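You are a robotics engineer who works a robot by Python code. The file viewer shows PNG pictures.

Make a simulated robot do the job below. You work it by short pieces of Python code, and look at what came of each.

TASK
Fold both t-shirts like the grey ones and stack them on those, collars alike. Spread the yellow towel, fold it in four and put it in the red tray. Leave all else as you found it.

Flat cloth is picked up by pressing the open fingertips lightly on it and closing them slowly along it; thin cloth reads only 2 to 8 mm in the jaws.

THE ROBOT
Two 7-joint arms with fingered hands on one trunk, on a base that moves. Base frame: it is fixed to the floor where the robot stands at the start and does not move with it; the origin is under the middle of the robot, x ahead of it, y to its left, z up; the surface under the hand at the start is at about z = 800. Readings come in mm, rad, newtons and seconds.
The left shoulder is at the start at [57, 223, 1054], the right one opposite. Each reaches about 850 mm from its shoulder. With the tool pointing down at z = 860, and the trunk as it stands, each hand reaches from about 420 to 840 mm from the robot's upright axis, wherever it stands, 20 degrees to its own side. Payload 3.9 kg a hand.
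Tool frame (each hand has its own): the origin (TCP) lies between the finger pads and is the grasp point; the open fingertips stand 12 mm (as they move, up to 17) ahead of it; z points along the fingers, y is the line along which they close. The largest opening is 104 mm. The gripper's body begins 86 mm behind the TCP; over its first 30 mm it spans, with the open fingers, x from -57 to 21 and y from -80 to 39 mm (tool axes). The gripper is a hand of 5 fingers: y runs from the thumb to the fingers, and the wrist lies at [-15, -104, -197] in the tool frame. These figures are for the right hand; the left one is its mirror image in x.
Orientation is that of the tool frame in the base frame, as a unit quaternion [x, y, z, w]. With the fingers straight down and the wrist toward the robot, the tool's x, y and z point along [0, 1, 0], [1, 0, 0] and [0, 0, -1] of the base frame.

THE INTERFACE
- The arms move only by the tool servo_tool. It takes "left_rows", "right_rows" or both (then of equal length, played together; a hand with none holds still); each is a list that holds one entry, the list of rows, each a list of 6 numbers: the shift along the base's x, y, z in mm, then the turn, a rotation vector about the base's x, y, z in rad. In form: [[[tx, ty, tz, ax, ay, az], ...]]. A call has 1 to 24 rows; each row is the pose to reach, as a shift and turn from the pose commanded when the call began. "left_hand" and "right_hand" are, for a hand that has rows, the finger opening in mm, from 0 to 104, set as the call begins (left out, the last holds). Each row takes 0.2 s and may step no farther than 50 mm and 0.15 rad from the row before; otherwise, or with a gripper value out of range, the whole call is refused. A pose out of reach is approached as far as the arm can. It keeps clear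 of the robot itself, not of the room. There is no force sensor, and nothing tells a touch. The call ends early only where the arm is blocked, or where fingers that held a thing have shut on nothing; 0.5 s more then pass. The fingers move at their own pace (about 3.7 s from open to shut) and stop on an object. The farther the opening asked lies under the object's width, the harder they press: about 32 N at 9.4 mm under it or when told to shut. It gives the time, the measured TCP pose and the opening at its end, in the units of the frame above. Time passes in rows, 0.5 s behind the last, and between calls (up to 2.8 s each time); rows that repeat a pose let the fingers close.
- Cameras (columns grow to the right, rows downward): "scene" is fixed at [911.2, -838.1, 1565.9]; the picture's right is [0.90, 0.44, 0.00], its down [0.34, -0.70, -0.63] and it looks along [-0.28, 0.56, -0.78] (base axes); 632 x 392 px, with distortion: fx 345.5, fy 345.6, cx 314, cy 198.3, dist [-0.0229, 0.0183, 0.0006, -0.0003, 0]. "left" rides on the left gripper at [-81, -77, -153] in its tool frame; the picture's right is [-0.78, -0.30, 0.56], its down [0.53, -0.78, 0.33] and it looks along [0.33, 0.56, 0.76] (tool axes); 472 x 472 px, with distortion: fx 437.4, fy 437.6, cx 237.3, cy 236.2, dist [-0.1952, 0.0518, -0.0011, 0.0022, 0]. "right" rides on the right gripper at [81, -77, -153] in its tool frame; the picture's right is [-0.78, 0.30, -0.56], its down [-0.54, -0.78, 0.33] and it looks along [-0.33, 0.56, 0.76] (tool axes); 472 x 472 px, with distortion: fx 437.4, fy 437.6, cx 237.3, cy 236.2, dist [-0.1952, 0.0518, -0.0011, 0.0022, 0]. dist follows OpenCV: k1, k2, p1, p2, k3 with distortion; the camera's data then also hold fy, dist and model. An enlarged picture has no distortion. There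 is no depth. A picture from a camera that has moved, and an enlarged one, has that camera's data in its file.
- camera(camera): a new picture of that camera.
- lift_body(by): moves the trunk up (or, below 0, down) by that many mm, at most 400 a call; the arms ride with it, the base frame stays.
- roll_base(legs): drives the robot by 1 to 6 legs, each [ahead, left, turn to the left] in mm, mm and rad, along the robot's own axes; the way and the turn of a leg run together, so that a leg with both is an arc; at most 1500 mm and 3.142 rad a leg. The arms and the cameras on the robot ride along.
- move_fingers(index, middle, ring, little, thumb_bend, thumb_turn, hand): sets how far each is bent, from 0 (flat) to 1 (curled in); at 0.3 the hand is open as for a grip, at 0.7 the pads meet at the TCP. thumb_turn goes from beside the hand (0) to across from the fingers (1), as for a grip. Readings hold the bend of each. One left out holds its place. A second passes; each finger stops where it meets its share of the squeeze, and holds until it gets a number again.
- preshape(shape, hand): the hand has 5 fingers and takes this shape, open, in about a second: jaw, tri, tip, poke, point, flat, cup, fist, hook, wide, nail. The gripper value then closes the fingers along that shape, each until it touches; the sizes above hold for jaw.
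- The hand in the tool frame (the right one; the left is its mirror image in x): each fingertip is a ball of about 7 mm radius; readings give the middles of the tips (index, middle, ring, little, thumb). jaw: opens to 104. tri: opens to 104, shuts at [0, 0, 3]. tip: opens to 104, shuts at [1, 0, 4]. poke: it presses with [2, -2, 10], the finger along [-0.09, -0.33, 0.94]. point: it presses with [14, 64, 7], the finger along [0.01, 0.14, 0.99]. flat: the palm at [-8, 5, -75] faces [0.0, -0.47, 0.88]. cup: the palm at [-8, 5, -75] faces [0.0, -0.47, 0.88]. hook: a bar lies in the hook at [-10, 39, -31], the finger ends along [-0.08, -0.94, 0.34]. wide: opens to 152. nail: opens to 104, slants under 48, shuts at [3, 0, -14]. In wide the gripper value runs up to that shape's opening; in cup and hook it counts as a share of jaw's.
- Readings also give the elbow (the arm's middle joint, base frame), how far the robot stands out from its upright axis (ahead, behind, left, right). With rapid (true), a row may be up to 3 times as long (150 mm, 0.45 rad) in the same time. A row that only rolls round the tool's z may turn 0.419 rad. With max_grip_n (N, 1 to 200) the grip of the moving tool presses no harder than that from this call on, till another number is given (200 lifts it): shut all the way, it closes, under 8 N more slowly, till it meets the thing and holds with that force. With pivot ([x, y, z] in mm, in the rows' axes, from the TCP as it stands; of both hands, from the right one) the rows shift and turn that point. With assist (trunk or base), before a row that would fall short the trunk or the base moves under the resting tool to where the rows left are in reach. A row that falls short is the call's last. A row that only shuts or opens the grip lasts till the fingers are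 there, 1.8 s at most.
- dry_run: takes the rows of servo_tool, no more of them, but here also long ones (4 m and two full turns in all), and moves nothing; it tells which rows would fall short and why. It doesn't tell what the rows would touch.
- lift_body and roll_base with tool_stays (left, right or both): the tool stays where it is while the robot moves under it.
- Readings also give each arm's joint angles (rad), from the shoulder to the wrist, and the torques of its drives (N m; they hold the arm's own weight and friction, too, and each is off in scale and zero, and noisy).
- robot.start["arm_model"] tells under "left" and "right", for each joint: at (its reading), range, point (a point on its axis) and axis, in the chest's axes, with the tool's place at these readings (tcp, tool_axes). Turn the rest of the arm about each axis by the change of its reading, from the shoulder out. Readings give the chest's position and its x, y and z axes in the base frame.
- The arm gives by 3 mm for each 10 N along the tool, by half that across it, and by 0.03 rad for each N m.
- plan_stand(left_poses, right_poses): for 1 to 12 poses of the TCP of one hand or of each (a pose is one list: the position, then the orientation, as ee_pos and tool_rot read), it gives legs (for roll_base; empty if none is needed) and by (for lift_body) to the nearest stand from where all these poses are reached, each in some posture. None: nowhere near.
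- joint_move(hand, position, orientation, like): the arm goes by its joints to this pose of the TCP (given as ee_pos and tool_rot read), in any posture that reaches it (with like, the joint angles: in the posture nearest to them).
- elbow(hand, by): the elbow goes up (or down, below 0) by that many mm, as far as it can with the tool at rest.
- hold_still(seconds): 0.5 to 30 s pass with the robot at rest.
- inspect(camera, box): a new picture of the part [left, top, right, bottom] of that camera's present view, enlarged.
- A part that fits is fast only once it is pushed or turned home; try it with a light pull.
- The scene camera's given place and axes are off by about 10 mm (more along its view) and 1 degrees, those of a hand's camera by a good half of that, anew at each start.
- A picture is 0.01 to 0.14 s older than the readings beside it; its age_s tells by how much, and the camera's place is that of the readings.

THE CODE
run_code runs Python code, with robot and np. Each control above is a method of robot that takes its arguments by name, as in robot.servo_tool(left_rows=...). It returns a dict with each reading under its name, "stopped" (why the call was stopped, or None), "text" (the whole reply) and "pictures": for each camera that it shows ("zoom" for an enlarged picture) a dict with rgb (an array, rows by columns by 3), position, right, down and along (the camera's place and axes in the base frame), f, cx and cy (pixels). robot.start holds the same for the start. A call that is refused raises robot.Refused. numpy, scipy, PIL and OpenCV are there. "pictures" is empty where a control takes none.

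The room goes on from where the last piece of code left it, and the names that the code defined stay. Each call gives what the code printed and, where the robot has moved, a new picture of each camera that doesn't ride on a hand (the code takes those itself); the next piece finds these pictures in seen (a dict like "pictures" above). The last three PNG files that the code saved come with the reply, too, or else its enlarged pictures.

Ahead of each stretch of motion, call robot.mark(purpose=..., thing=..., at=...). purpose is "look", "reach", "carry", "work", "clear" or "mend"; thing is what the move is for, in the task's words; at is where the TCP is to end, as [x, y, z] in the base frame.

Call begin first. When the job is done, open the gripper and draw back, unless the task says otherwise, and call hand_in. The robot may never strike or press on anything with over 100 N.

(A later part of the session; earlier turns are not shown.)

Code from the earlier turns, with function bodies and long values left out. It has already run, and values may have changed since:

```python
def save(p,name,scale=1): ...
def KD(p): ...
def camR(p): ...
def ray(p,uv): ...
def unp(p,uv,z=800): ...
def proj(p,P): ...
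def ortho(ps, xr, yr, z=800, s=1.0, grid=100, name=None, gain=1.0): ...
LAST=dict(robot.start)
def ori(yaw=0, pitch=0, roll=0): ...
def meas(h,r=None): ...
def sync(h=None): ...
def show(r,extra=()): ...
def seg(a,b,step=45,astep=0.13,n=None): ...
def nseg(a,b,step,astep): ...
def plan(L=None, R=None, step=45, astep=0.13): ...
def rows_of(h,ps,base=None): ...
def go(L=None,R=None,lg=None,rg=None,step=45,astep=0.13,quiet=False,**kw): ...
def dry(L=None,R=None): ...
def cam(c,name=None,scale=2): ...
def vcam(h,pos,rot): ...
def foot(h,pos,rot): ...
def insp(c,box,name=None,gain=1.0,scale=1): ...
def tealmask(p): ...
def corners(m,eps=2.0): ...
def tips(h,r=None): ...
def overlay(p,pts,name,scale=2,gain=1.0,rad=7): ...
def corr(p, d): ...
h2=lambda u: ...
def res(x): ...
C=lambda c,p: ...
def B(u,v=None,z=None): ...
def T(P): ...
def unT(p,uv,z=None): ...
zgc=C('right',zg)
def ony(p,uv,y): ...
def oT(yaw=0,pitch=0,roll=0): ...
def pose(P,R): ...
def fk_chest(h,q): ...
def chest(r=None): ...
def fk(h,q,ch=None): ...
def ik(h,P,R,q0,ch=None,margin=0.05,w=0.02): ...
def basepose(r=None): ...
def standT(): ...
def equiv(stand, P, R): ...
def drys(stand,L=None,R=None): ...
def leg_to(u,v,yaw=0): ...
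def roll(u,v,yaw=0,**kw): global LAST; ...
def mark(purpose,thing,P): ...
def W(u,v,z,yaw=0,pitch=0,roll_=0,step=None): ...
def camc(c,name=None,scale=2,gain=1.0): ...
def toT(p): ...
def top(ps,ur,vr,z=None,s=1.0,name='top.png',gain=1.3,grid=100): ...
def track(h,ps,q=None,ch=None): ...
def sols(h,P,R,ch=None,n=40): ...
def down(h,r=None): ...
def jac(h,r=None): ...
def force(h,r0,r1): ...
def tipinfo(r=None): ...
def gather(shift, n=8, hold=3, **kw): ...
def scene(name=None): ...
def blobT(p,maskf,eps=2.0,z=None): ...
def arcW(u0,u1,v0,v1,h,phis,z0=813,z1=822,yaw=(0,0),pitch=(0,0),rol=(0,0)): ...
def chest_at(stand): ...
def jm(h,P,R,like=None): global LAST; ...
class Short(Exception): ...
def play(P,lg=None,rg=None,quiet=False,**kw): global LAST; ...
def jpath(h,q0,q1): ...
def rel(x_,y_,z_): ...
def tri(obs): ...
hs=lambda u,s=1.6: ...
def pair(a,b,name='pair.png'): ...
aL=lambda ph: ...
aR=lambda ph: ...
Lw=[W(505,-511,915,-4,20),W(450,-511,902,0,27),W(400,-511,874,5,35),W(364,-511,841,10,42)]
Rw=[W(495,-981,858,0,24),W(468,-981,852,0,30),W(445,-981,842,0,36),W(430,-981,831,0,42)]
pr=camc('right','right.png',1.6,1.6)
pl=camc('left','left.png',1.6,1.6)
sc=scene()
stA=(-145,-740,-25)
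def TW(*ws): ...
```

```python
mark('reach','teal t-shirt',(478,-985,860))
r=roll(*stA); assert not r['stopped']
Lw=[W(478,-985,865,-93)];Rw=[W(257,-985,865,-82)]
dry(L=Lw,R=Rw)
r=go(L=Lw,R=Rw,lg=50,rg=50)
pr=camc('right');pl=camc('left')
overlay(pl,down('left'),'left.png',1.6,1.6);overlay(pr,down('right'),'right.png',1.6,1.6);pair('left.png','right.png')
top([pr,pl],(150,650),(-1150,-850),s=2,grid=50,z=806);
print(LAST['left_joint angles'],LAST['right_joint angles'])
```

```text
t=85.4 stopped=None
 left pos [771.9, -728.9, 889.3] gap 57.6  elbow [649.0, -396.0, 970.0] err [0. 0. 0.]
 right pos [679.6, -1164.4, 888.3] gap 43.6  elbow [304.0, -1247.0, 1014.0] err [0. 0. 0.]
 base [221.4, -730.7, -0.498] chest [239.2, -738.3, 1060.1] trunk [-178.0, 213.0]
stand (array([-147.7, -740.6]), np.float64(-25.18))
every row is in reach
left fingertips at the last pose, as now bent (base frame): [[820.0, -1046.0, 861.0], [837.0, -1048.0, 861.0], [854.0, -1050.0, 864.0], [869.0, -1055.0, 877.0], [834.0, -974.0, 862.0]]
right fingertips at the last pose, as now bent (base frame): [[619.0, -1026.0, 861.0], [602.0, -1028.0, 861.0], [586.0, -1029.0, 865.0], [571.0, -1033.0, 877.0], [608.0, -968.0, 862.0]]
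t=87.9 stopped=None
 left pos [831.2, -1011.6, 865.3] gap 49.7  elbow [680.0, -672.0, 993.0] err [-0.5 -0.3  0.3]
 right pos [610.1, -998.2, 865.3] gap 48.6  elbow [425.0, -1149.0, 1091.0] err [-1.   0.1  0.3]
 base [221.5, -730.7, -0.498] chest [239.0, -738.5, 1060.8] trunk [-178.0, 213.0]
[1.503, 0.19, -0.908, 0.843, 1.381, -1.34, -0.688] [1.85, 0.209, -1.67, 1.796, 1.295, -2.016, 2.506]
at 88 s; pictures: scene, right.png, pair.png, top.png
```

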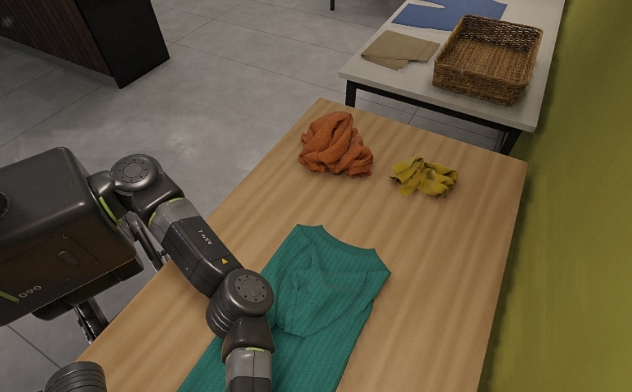

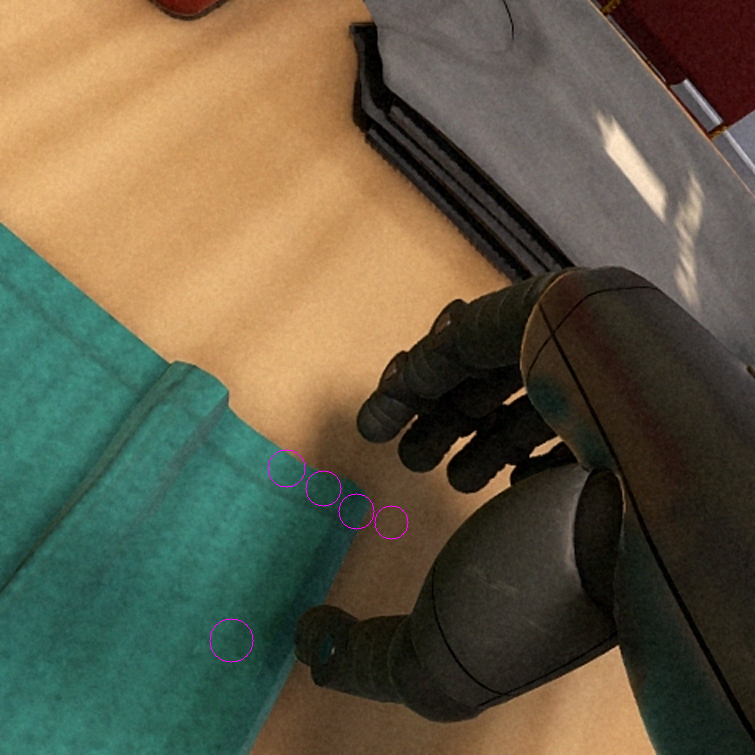

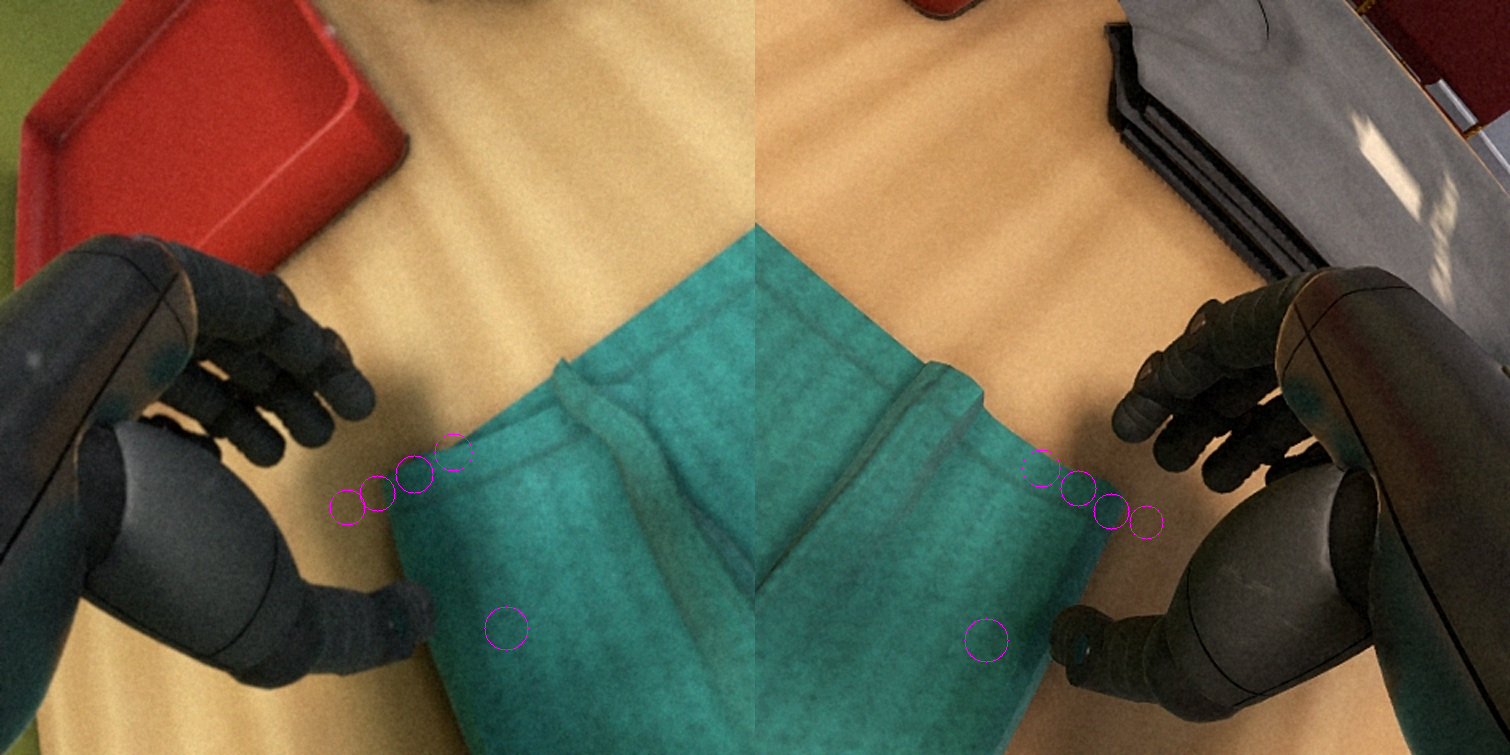

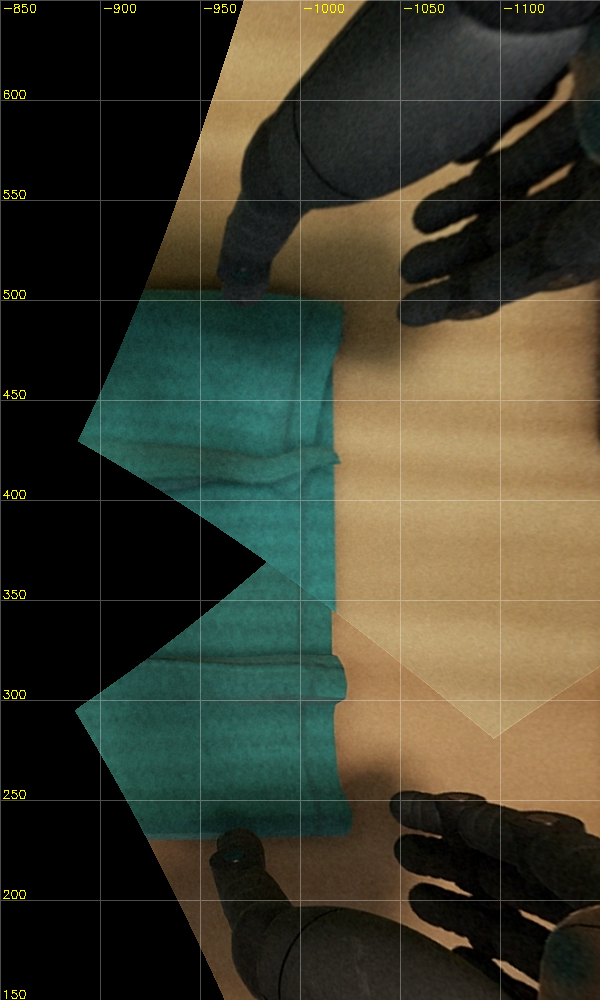

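```python
Lw=[W(468,-981,828,-93),W(468,-981,810,-93,step=6)];Rw=[W(268,-981,828,-82),W(268,-981,810,-82,step=6)]
r=go(L=Lw,R=Rw,step=20,quiet=True); tipinfo()
mark('work','teal t-shirt',(468,-900,900))
r=gather({'left':-20,'right':-20},n=8,hold=4,quiet=True); tipinfo()
Lw=[W(468,-950,845,-93,3),W(468,-925,875,-93,6),W(468,-885,900,-92,10)];Rw=[W(266,-950,845,-82,3),W(266,-925,875,-82,6),W(266,-885,900,-82,10)]
r=go(L=Lw,R=Rw,step=18)
pr=camc('right','right.png',1.6,1.6);pl=camc('left','left.png',1.6,1.6);pair('left.png','right.png')
```

```text
left tcp [ 467.1 -981.4  814.1] tips z [803.5 803.5 805.8 820.  804.6] bend [0.51, 0.51, 0.5, 0.5, 0.51, 1.0] gap 50.0 tq [16.06, -0.05, 3.0, 1.36, -0.04, 0.32, -0.14]
right tcp [ 267.2 -981.4  815.1] tips z [804.5 803.8 808.4 820.5 804.4] bend [0.51, 0.51, 0.51, 0.51, 0.51, 1.0] gap 49.7 tq [11.7, -1.53, 3.26, -1.36, 0.45, 0.22, -0.14]
left tcp [ 468.2 -960.8  815.1] tips z [803.7 804.2 808.  819.8 804.4] bend [0.7, 0.7, 0.71, 0.72, 0.68, 1.0] gap 0.0 tq [14.77, 0.07, 2.65, 1.62, -0.01, 0.03, -0.1]
right tcp [ 264.7 -959.9  815.5] tips z [804.8 804.3 808.3 820.8 805.7] bend [0.69, 0.7, 0.71, 0.71, 0.67, 1.0] gap 2.5 tq [10.87, -1.16, 3.02, -1.49, 0.08, 0.22, -0.11]
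!! []
t=93.0 stopped=stopped in row 1 (left hand): the arm was blocked; the commanded pose is now the measured one
 left pos [825.3, -986.1, 816.1] gap 0.0  elbow [680.0, -636.0, 952.0] err [ -2.3 -75.3 -83.9]
 right pos [621.4, -973.9, 816.7] gap 1.8  elbow [444.0, -1121.0, 1089.0] err [ -4.5 -74.9 -83.3]
 base [221.5, -730.6, -0.498] chest [239.0, -737.9, 1060.6] trunk [-179.0, 213.0]
 left_joint angles [1.367, 0.288, -0.902, 1.011, 1.36, -1.279, -0.67]
 right_joint angles [1.852, 0.105, -1.822, 1.724, 1.312, -1.874, 2.58]
Traceback (most recent call last):
  File "code39", line 7, in <module>
    r=go(L=Lw,R=Rw,step=18)
  File "code3", line 62, in go
    return play(plan(L,R,step,astep),lg,rg,quiet,**kw)
  File "code26", line 17, in play
    print('!!',[l for l in r['text'].split('\n') if l.split(':')[0] not in r]); show(r,['left_joint angles','right_joint angles']); sync(); raise Short()
                                                                                                                                            ^^^^^^^^^^^^^
Short
at 93 s; pictures: scene
```

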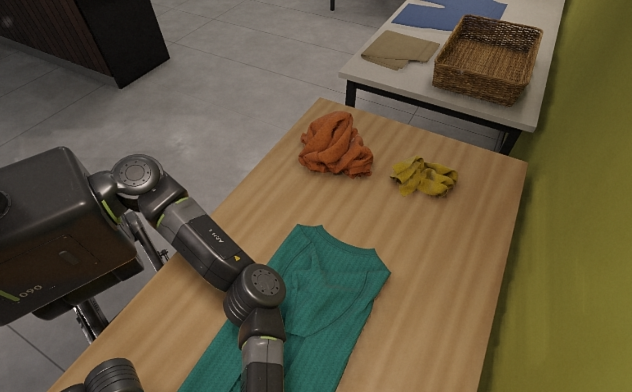

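```python
tipinfo()
pr=camc('right','right.png',1.6,1.6);pl=camc('left','left.png',1.6,1.6);pair('left.png','right.png')
print('cams',T(pr['position']).round(),T(pl['position']).round())
for h in('left','right'): print(h,T(fk(h,LAST[h+'_joint angles'])[2]).round().tolist())
```

```text
left tcp [ 470.1 -960.3  816.1] tips z [805.3 804.  809.6 820.9 806.6] bend [0.69, 0.69, 0.72, 0.72, 0.68, 1.0] gap 0.0 tq [16.42, 0.01, 4.35, 2.86, 0.36, 0.38, -0.02]
right tcp [ 265.8 -960.   816.7] tips z [805.6 805.6 808.4 821.2 808.2] bend [0.69, 0.69, 0.71, 0.71, 0.67, 1.0] gap 1.8 tq [14.3, -0.33, 4.67, -1.16, -0.1, -0.68, -0.01]
cams [ 336. -873.  976.] [ 389. -873.  963.]
left [[-30.0, -623.0, 1054.0], [0.0, -560.0, 1054.0], [91.0, -572.0, 1021.0], [306.0, -618.0, 951.0], [375.0, -688.0, 964.0], [489.0, -852.0, 1013.0], [487.0, -886.0, 970.0]]
right [[-160.0, -901.0, 1055.0], [-190.0, -964.0, 1055.0], [-106.0, -1014.0, 1067.0], [99.0, -1116.0, 1089.0], [155.0, -1038.0, 1066.0], [236.0, -856.0, 1014.0], [240.0, -889.0, 971.0]]
at 94 s; pictures: right.png, left.png, pair.png
```

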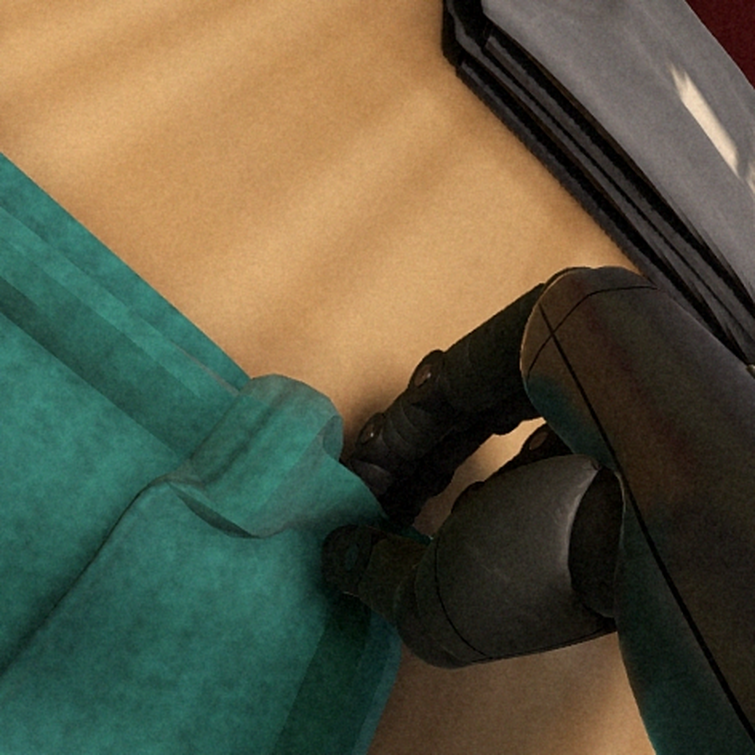

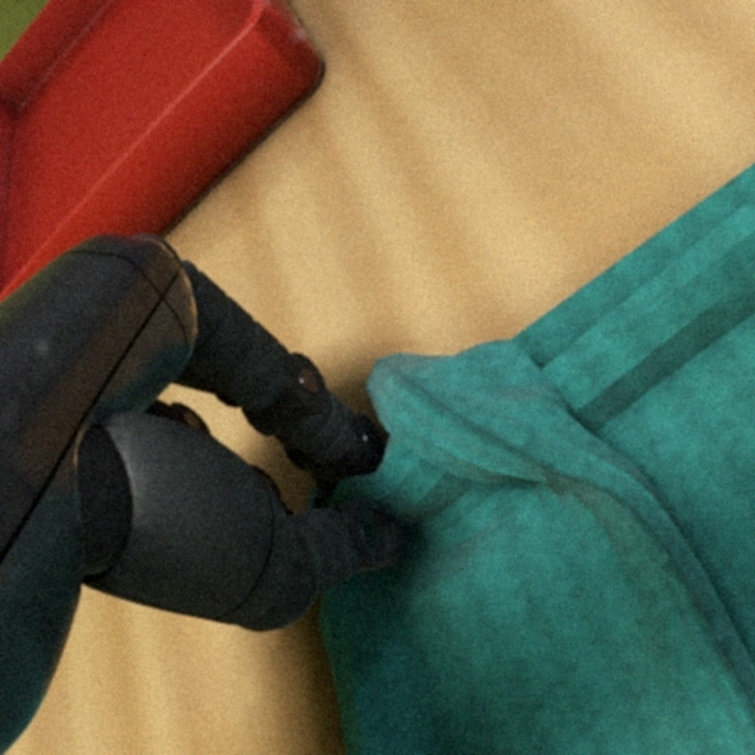

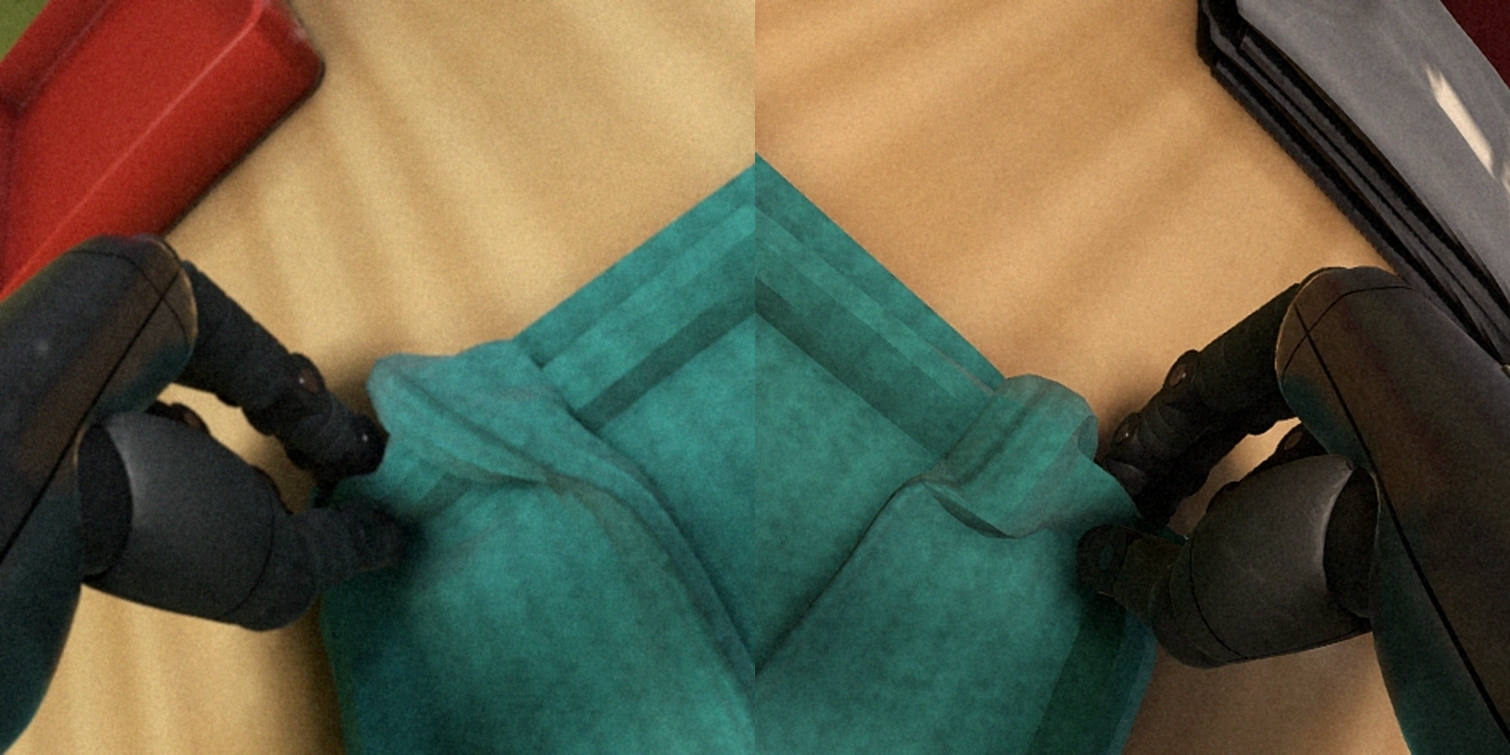

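```python
def camgap(Lw,Rw):
    return [round(float(np.linalg.norm(vcam('left',*a[:2])['position']-vcam('right',*b[:2])['position']))) for a,b in zip(Lw,Rw)]
Lw=[W(470,-958,822,-103,0),W(470,-945,848,-106,3),W(470,-922,876,-106,6),W(470,-885,900,-106,10)];Rw=[W(265,-958,822,-72,0),W(265,-945,848,-69,3),W(265,-922,876,-69,6),W(265,-885,900,-69,10)]
print(camgap(Lw,Rw)); dry(L=Lw,R=Rw)
r=go(L=Lw,R=Rw,step=18,astep=0.08)
pr=camc('right','right.png',1.6,1.6);pl=camc('left','left.png',1.6,1.6);pair('left.png','right.png'); print('cams',T(pr['position']).round(),T(pl['position']).round())
```

```text
[90, 105, 110, 117]
every row is in reach
left fingertips at the last pose, as now bent (base frame): [[820.0, -912.0, 894.0], [831.0, -920.0, 894.0], [853.0, -920.0, 898.0], [869.0, -924.0, 910.0], [832.0, -902.0, 893.0]]
right fingertips at the last pose, as now bent (base frame): [[633.0, -907.0, 896.0], [619.0, -909.0, 896.0], [600.0, -910.0, 898.0], [584.0, -914.0, 911.0], [622.0, -890.0, 895.0]]
t=97.4 stopped=None
 left pos [827.8, -910.2, 898.5] gap 0.0  elbow [692.0, -581.0, 968.0] err [-1.8  0.8 -1.5]
 right pos [624.8, -898.8, 898.7] gap 0.7  elbow [463.0, -1049.0, 1150.0] err [-0.1  0.2 -1.3]
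 base [221.5, -730.7, -0.498] chest [239.0, -737.2, 1062.0] trunk [-179.0, 213.0]
cams [ 305. -760. 1042.] [ 416. -762. 1032.]
at 98 s; pictures: scene, right.png, left.png, pair.png
```

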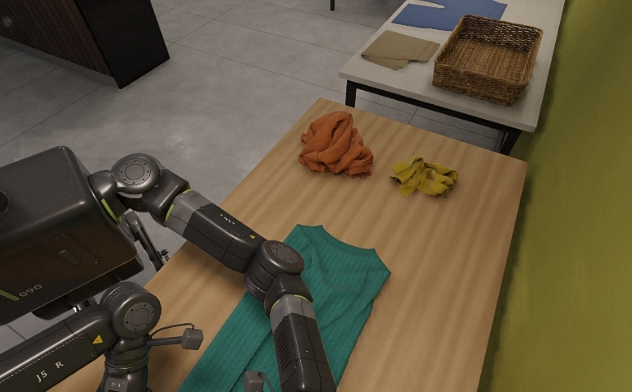

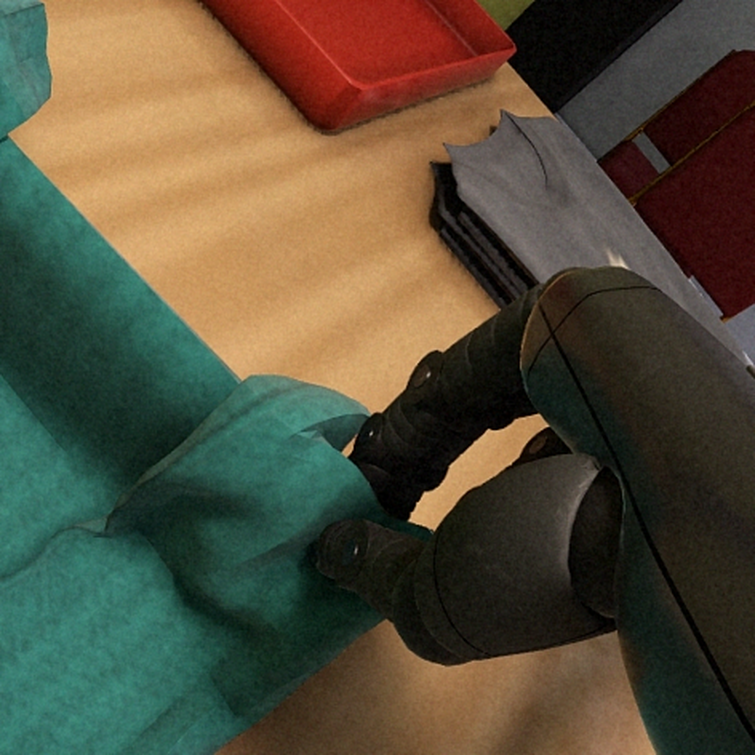

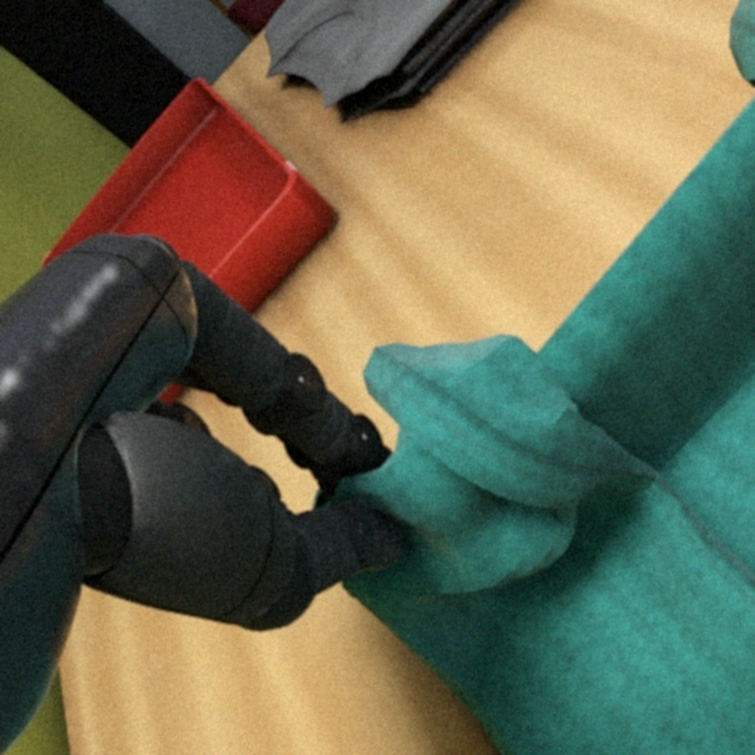

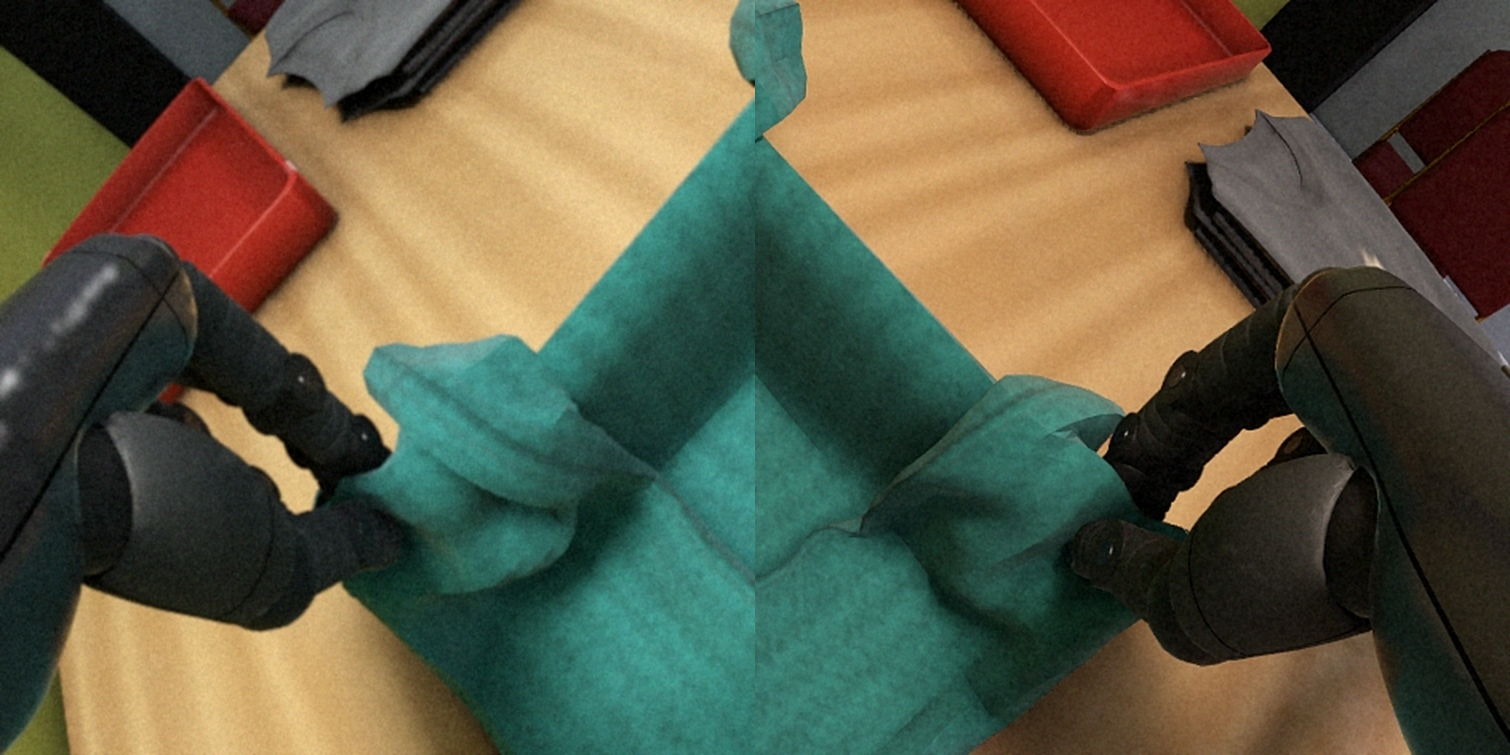

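```python
pG3,pG4=pr,pl
print('collar L',tri([(pG3,hs((443,143))),(pG4,hs((330,107))),(zgc,h2((188,120)))]))
print('collar R',tri([(pG3,hs((501,110))),(pG4,hs((268,76))),(zgc,h2((365,72)))]))
print('lower collar L',tri([(pG3,hs((430,162))),(pG4,hs((343,118))),(zgc,h2((169,152)))]))
mark('work','teal t-shirt',(470,-420,850))
s,a=standT()
r=roll(s[0],s[1]+400,a); assert not r['stopped']
print(T(meas('left')[0]),T(meas('right')[0]))
pr=camc('right','right.png',1.6,1.6);pl=camc('left','left.png',1.6,1.6);pair('left.png','right.png')
insp('scene',[170,170,450,391],'z1.png',1.3,2);
```

```text
collar L (array([  370.5, -1238.9,   824.6]), [1.2, 0.8, 0.7])
collar R (array([  376.3, -1387.7,   822.5]), [1.1, 1.1, 0.3])
lower collar L (array([  367.8, -1241.2,   807. ]), [1.9, 2.6, 1.5])
t=101.4 stopped=None
 left pos [849.3, -511.8, 898.3] gap 0.0  elbow [713.0, -182.0, 966.0] err [0. 0. 0.]
 right pos [646.6, -501.1, 898.4] gap 0.7  elbow [486.0, -651.0, 1150.0] err [0. 0. 0.]
 base [240.4, -333.4, -0.496] chest [260.3, -340.5, 1062.0] trunk [-180.0, 211.0]
stand (array([-152. , -342.9]), np.float64(-25.07))
[ 466.34 -485.36  898.3 ] [ 263.36 -486.53  898.4 ]
at 102 s; pictures: scene, left.png, pair.png, z1.png
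```

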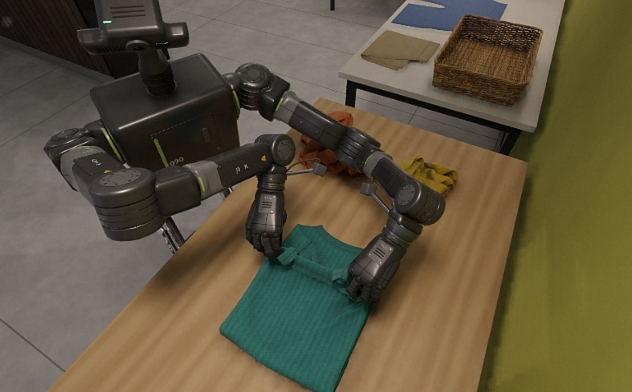

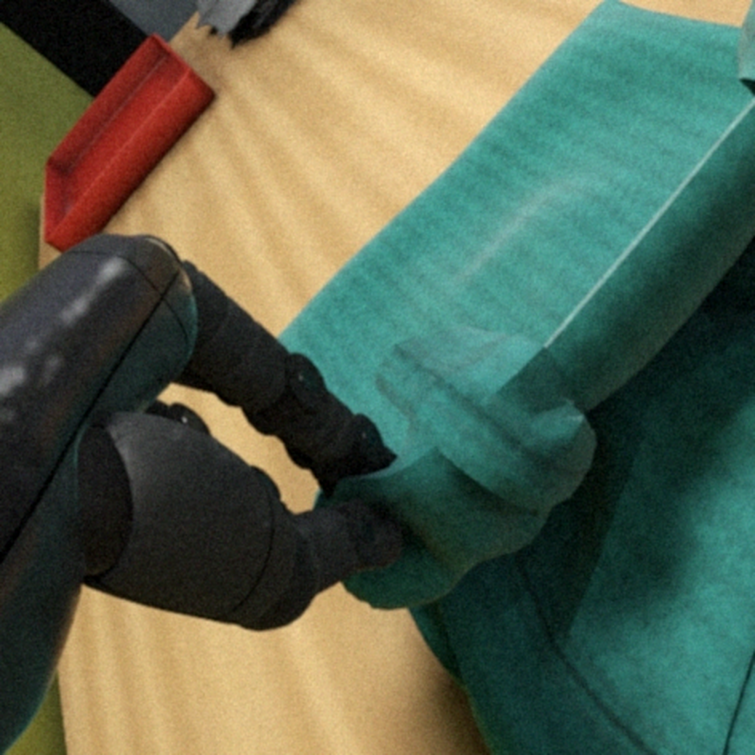

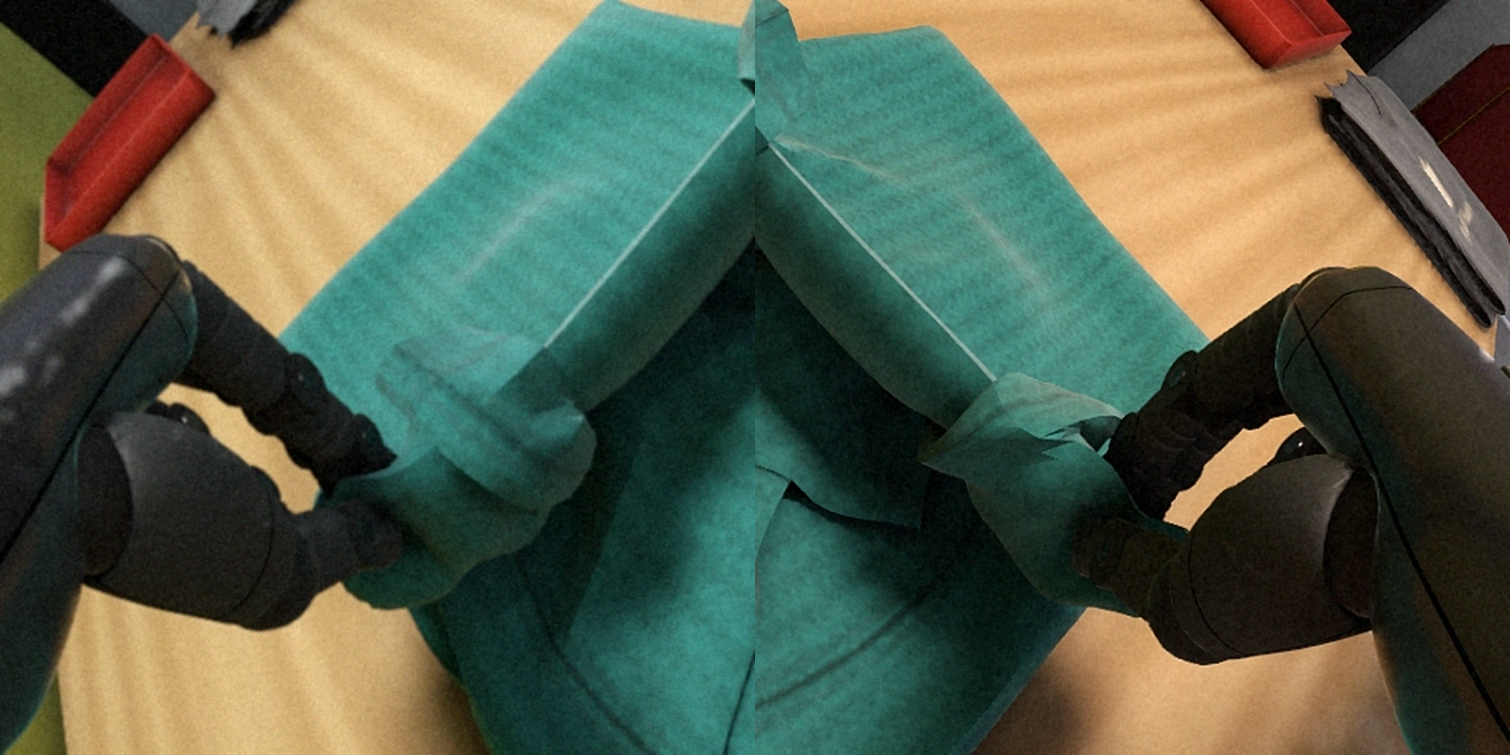

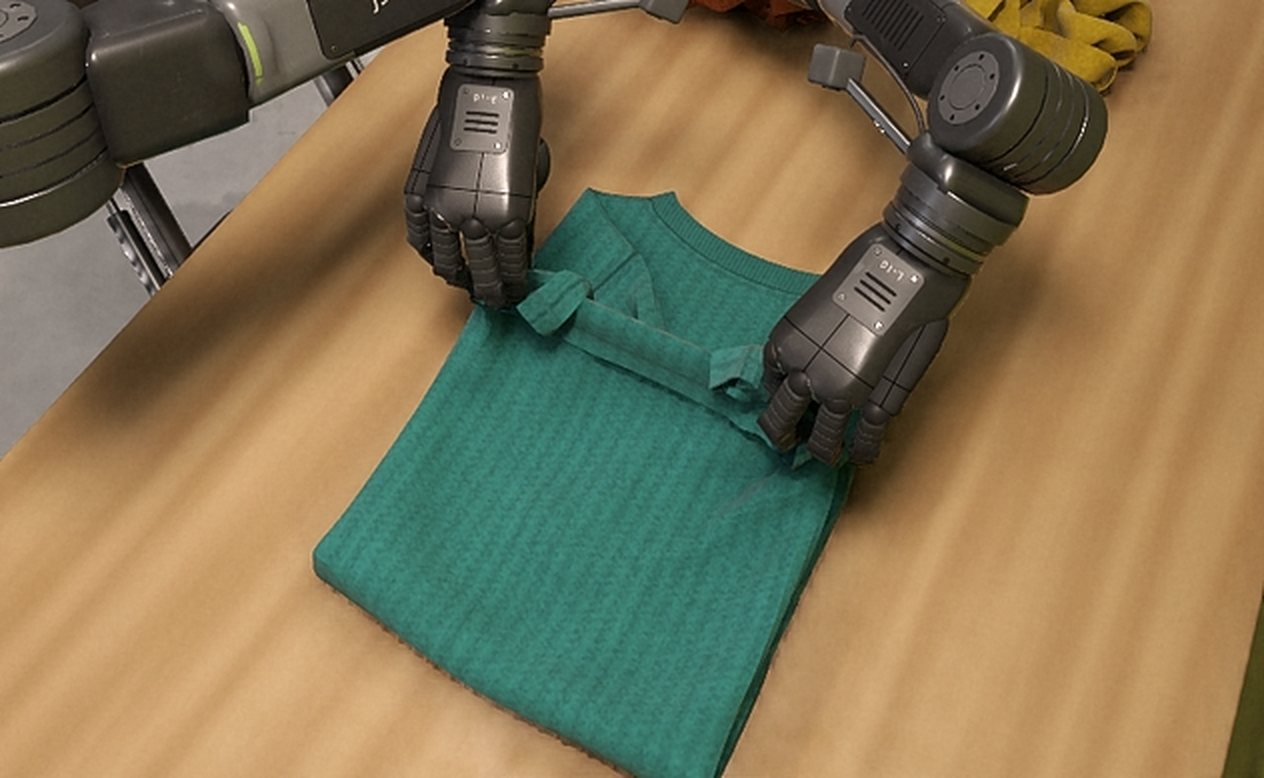

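```python
sc=scene(); blobT(sc,tealmask,1.5,z=808)
Lw=[W(469,-445,872,-104,18),W(469,-415,842,-102,25)];Rw=[W(265,-445,872,-71,18),W(265,-415,842,-73,25)]
print(camgap(Lw,Rw)); dry(L=Lw,R=Rw)
```

```text
[(235, -353), (228, -423), (242, -446), (239, -464), (247, -473), (245, -483), (217, -473), (214, -478), (226, -555), (224, -671), (230, -678), (338, -690), (468, -684), (503, -665), (502, -483), (492, -465), (470, -460), (451, -470), (432, -458), (433, -443), (412, -399), (421, -339), (362, -346), (326, -341), (294, -325), (262, -346)]
[117, 115]
right hand would fall short: row 2 (row 2: the arm would meet the robot's body; short by 38.0 mm and 0.122 rad; no clear posture reaches the last pose from here; it does with the base 0.0 mm ahead and 100.0 to the left; it does with the tool turned by [0.262, 0.07, 0.0] rad about the base axes; with assist the robot looks for a place from which the rows are in reach)
left fingertips at the last pose, as now bent (base frame): [[848.0, -445.0, 839.0], [859.0, -452.0, 840.0], [882.0, -449.0, 841.0], [898.0, -450.0, 853.0], [860.0, -434.0, 834.0]]
right fingertips at the last pose, as now bent (base frame): [[660.0, -439.0, 843.0], [648.0, -440.0, 841.0], [626.0, -438.0, 842.0], [610.0, -438.0, 854.0], [653.0, -422.0, 836.0]]
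at 102 s; pictures: scene
```

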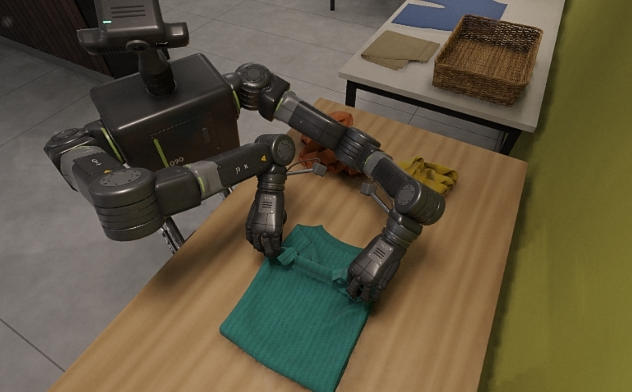

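```python
Lw=[W(470,-458,872,-104,12),W(471,-440,843,-102,14)];Rw=[W(265,-458,872,-71,12),W(265,-440,843,-73,14)]
Lc=[W(471,-442,843,-102,6),W(471,-442,841,-102,0),W(471,-385,840,-102,0,step=15),W(471,-385,890,-102,0,step=25)];Rc=[W(265,-442,843,-73,6),W(265,-442,841,-73,0),W(265,-385,840,-73,0,step=15),W(265,-385,890,-73,0,step=25)]
print(camgap(Lw+Lc,Rw+Rc)); 
def ok(L=None,R=None,step=4000,astep=3):
    P=plan(L,R,step=step,astep=astep)
    t=robot.dry_run(**{h+'_rows':[rows_of(h,P[h])] for h in P})['text']
    g='fall short' not in t
    if not g: print(' | '.join(l for l in t.split('\n') if 'fingertips' not in l)[:700])
    return g
print(ok(Lw,Rw),ok(Lw+Lc,Rw+Rc))
if ok(Lw,Rw):
    go(L=Lw,R=Rw,step=18)
    blobT(scene(),tealmask,1.5,z=808)
```

```text
[111, 105, 96, 88, 88, 88]
True True
t=103.7 stopped=None
 left pos [856.9, -466.9, 842.5] gap 0.0  elbow [696.0, -132.0, 924.0] err [ 0.3 -0.1 -0.5]
 right pos [650.7, -454.7, 843.1] gap 0.7  elbow [508.0, -588.0, 1108.0] err [-0.3  0.   0.1]
 base [240.4, -333.4, -0.496] chest [260.2, -339.6, 1062.0] trunk [-180.0, 211.0]
[(238, -352), (265, -433), (257, -451), (229, -439), (226, -444), (230, -556), (225, -650), (232, -677), (344, -682), (477, -679), (505, -664), (500, -585), (506, -462), (493, -444), (486, -445), (483, -433), (472, -453), (454, -437), (433, -378), (436, -334), (406, -343), (356, -346), (330, -342), (294, -325), (260, -347)]
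at 104 s; pictures: scene
```

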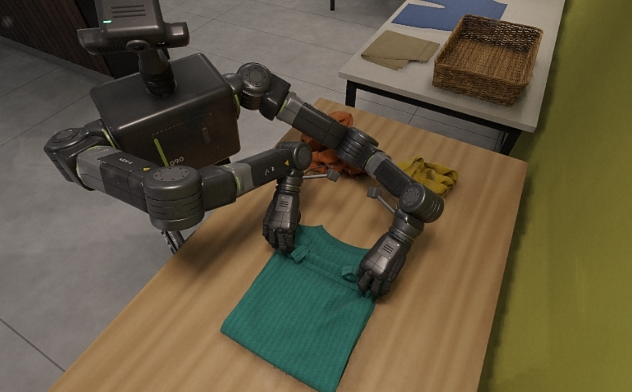

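```python
mark('clear','teal t-shirt',(471,-380,890))
Lc=[W(471,-442,845,-102,7),W(471,-444,839,-103,0),W(471,-372,837,-103,0,step=15),W(471,-372,890,-103,0,step=28)];Rc=[W(265,-442,845,-73,7),W(265,-444,839,-72,0),W(265,-372,837,-72,0,step=15),W(265,-372,890,-72,0,step=28)]
assert ok(Lc,Rc)
go(L=Lc,R=Rc,lg=62,rg=62,astep=0.035)
pr=camc('right','right.png',1.6,1.6);pl=camc('left','left.png',1.6,1.6);pair('left.png','right.png')
insp('scene',[200,200,420,391],'z1.png',1.3,2);
sc=scene(); top([sc],(150,600),(-800,-250),s=1.6,grid=50,z=812);
```

```text
t=107.3 stopped=None
 left pos [860.3, -399.1, 889.8] gap 61.6  elbow [707.0, -106.0, 965.0] err [-0.3 -0.2 -0.2]
 right pos [655.0, -386.2, 889.9] gap 61.6  elbow [508.0, -573.0, 1118.0] err [ 0.1  0.7 -0.1]
 base [240.4, -333.5, -0.496] chest [259.9, -339.1, 1062.5] trunk [-180.0, 211.0]
at 107 s; pictures: scene, pair.png, z1.png, top.png
```

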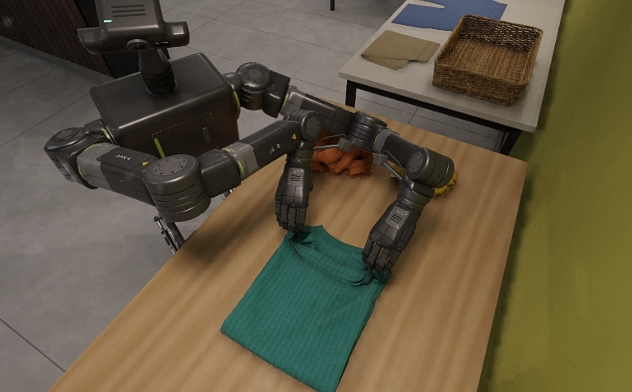

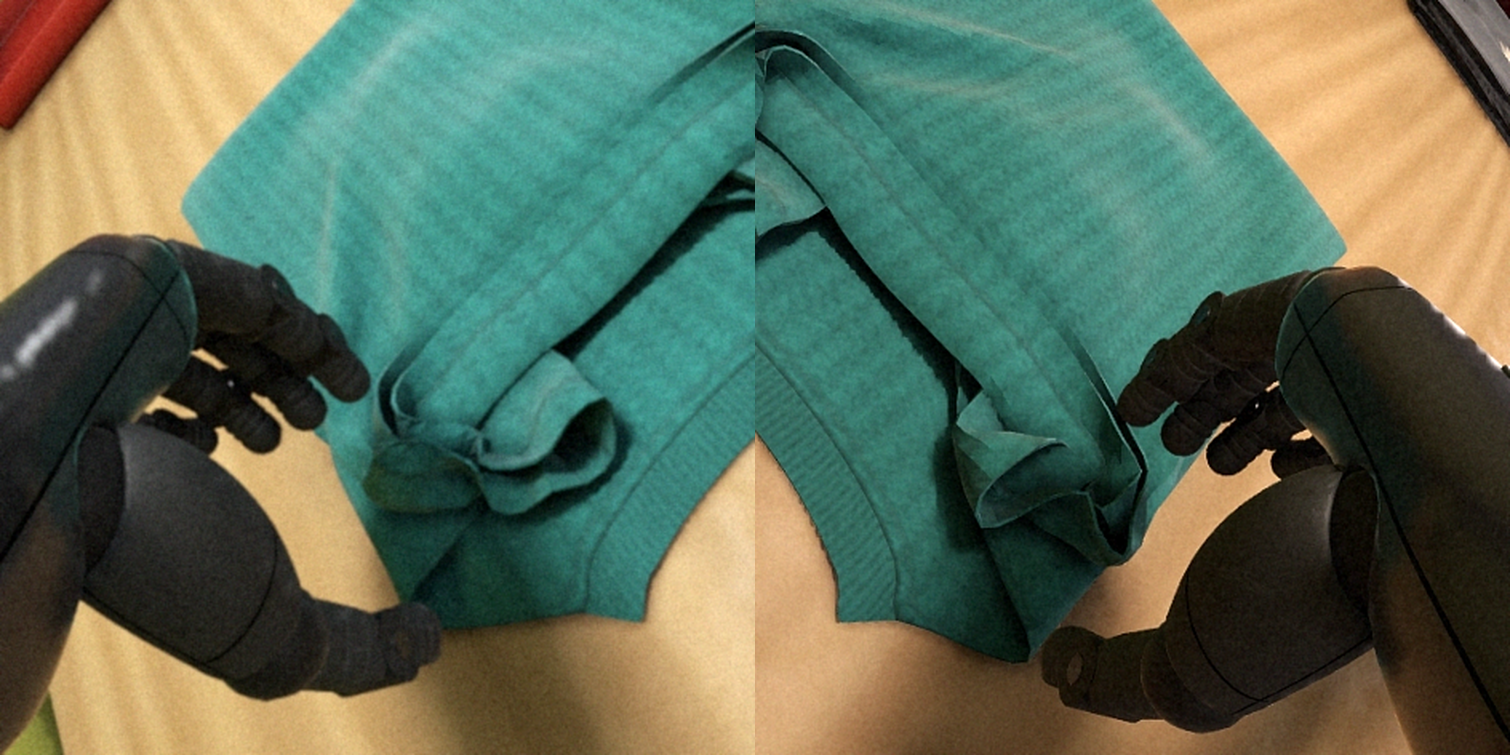

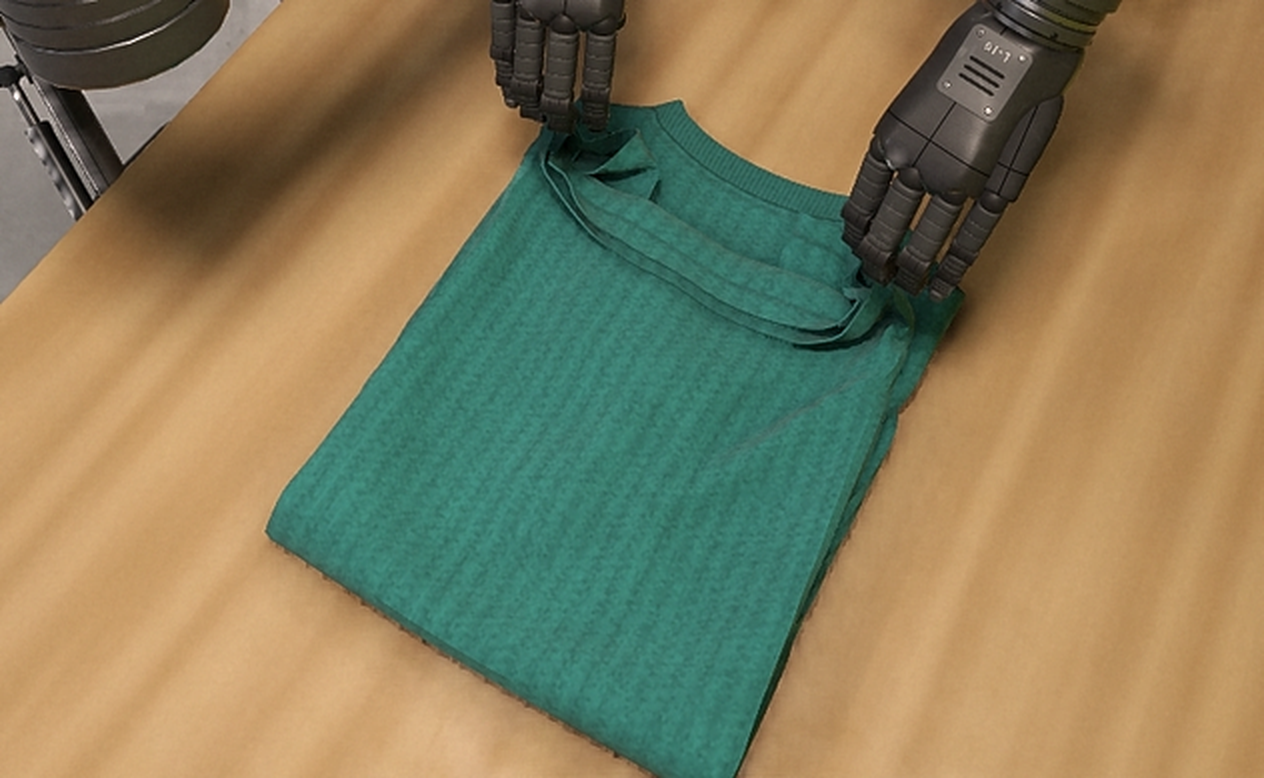

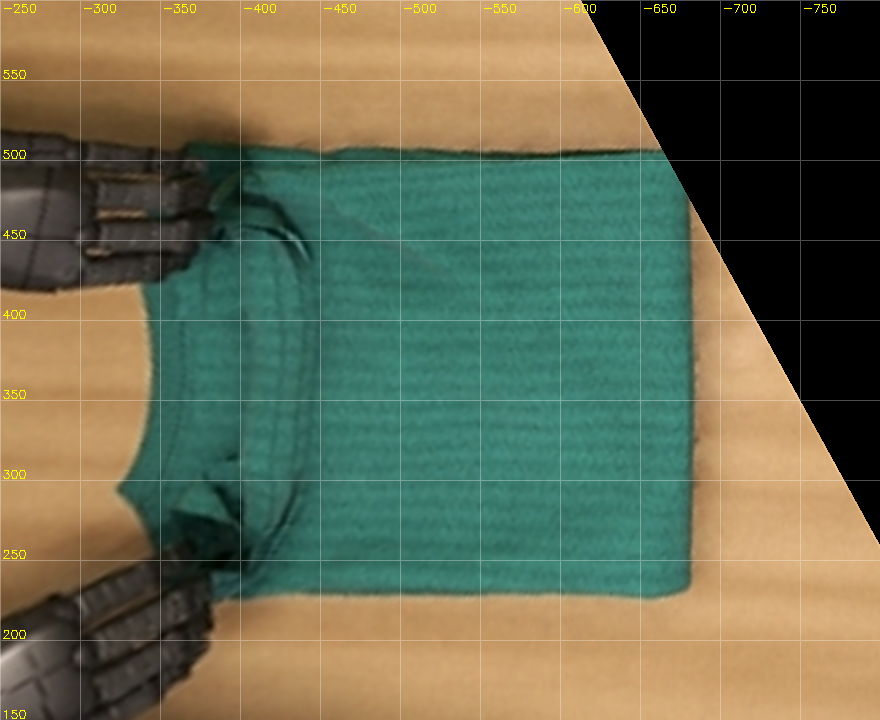

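```python
zs_=C('scene',insp('scene',[200,200,420,391]))
for z_ in(820,828,836,844):
    print(z_,'L',unT(pl,hs([(560,190),(650,105),(740,40)]),z_)[:,:2].round().tolist(),'R',unT(pr,hs([(300,330),(200,215),(90,70)]),z_)[:,:2].round().tolist(),'S',unT(zs_,h2([(620,255),(700,305),(780,340)]),z_)[:,:2].round().tolist())
```

```text
820 L [[361.0, -457.0], [313.0, -456.0], [271.0, -447.0]] R [[315.0, -450.0], [377.0, -449.0], [455.0, -454.0]] S [[320.0, -447.0], [378.0, -453.0], [429.0, -450.0]]
828 L [[363.0, -451.0], [316.0, -449.0], [276.0, -441.0]] R [[315.0, -444.0], [375.0, -443.0], [451.0, -448.0]] S [[322.0, -450.0], [380.0, -457.0], [430.0, -454.0]]
836 L [[365.0, -444.0], [320.0, -442.0], [281.0, -435.0]] R [[315.0, -438.0], [373.0, -437.0], [446.0, -442.0]] S [[324.0, -454.0], [381.0, -460.0], [431.0, -458.0]]
844 L [[367.0, -437.0], [323.0, -436.0], [286.0, -428.0]] R [[316.0, -432.0], [371.0, -431.0], [441.0, -435.0]] S [[327.0, -458.0], [383.0, -464.0], [433.0, -462.0]]
at 107 s; pictures: 197_zoom.png
```

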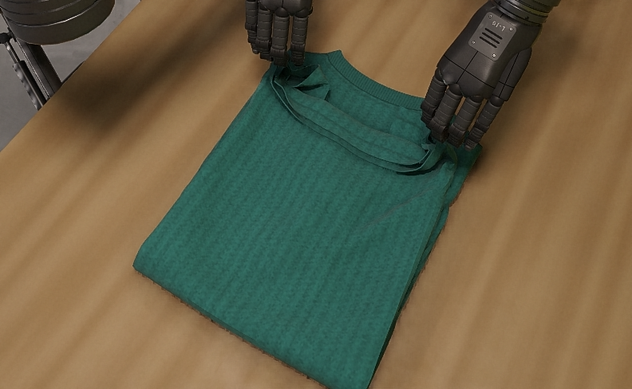

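```python
mark('work','teal t-shirt',(362,-330,828))
Lw=[W(362,-407,862,-92),W(362,-407,828,-92,step=17),W(362,-325,826,-92,step=14),W(400,-345,885,-96,step=30)]
Rw=[W(255,-560,895,-72),W(255,-590,890,-72,step=17),W(255,-600,885,-72,step=14),W(255,-600,885,-72,step=30)]
P=plan(Lw,Rw); print(min(camgap(P['left'],P['right']))); assert ok(Lw,Rw)
go(L=Lw,R=Rw)
pl=camc('left','left.png',1.6,1.6)
insp('scene',[200,200,420,391],'z1.png',1.3,2);
```

```text
69
t=111.0 stopped=None
 left pos [791.6, -368.5, 884.4] gap 61.9  elbow [680.0, -35.0, 950.0] err [ 0.3 -0.7 -0.6]
 right pos [631.7, -613.8, 884.7] gap 61.6  elbow [422.0, -755.0, 1168.0] err [ 0.1  0.1 -0.3]
 base [240.4, -333.4, -0.496] chest [259.7, -340.4, 1062.1] trunk [-180.0, 211.0]
at 111 s; pictures: scene, left.png, z1.png
```

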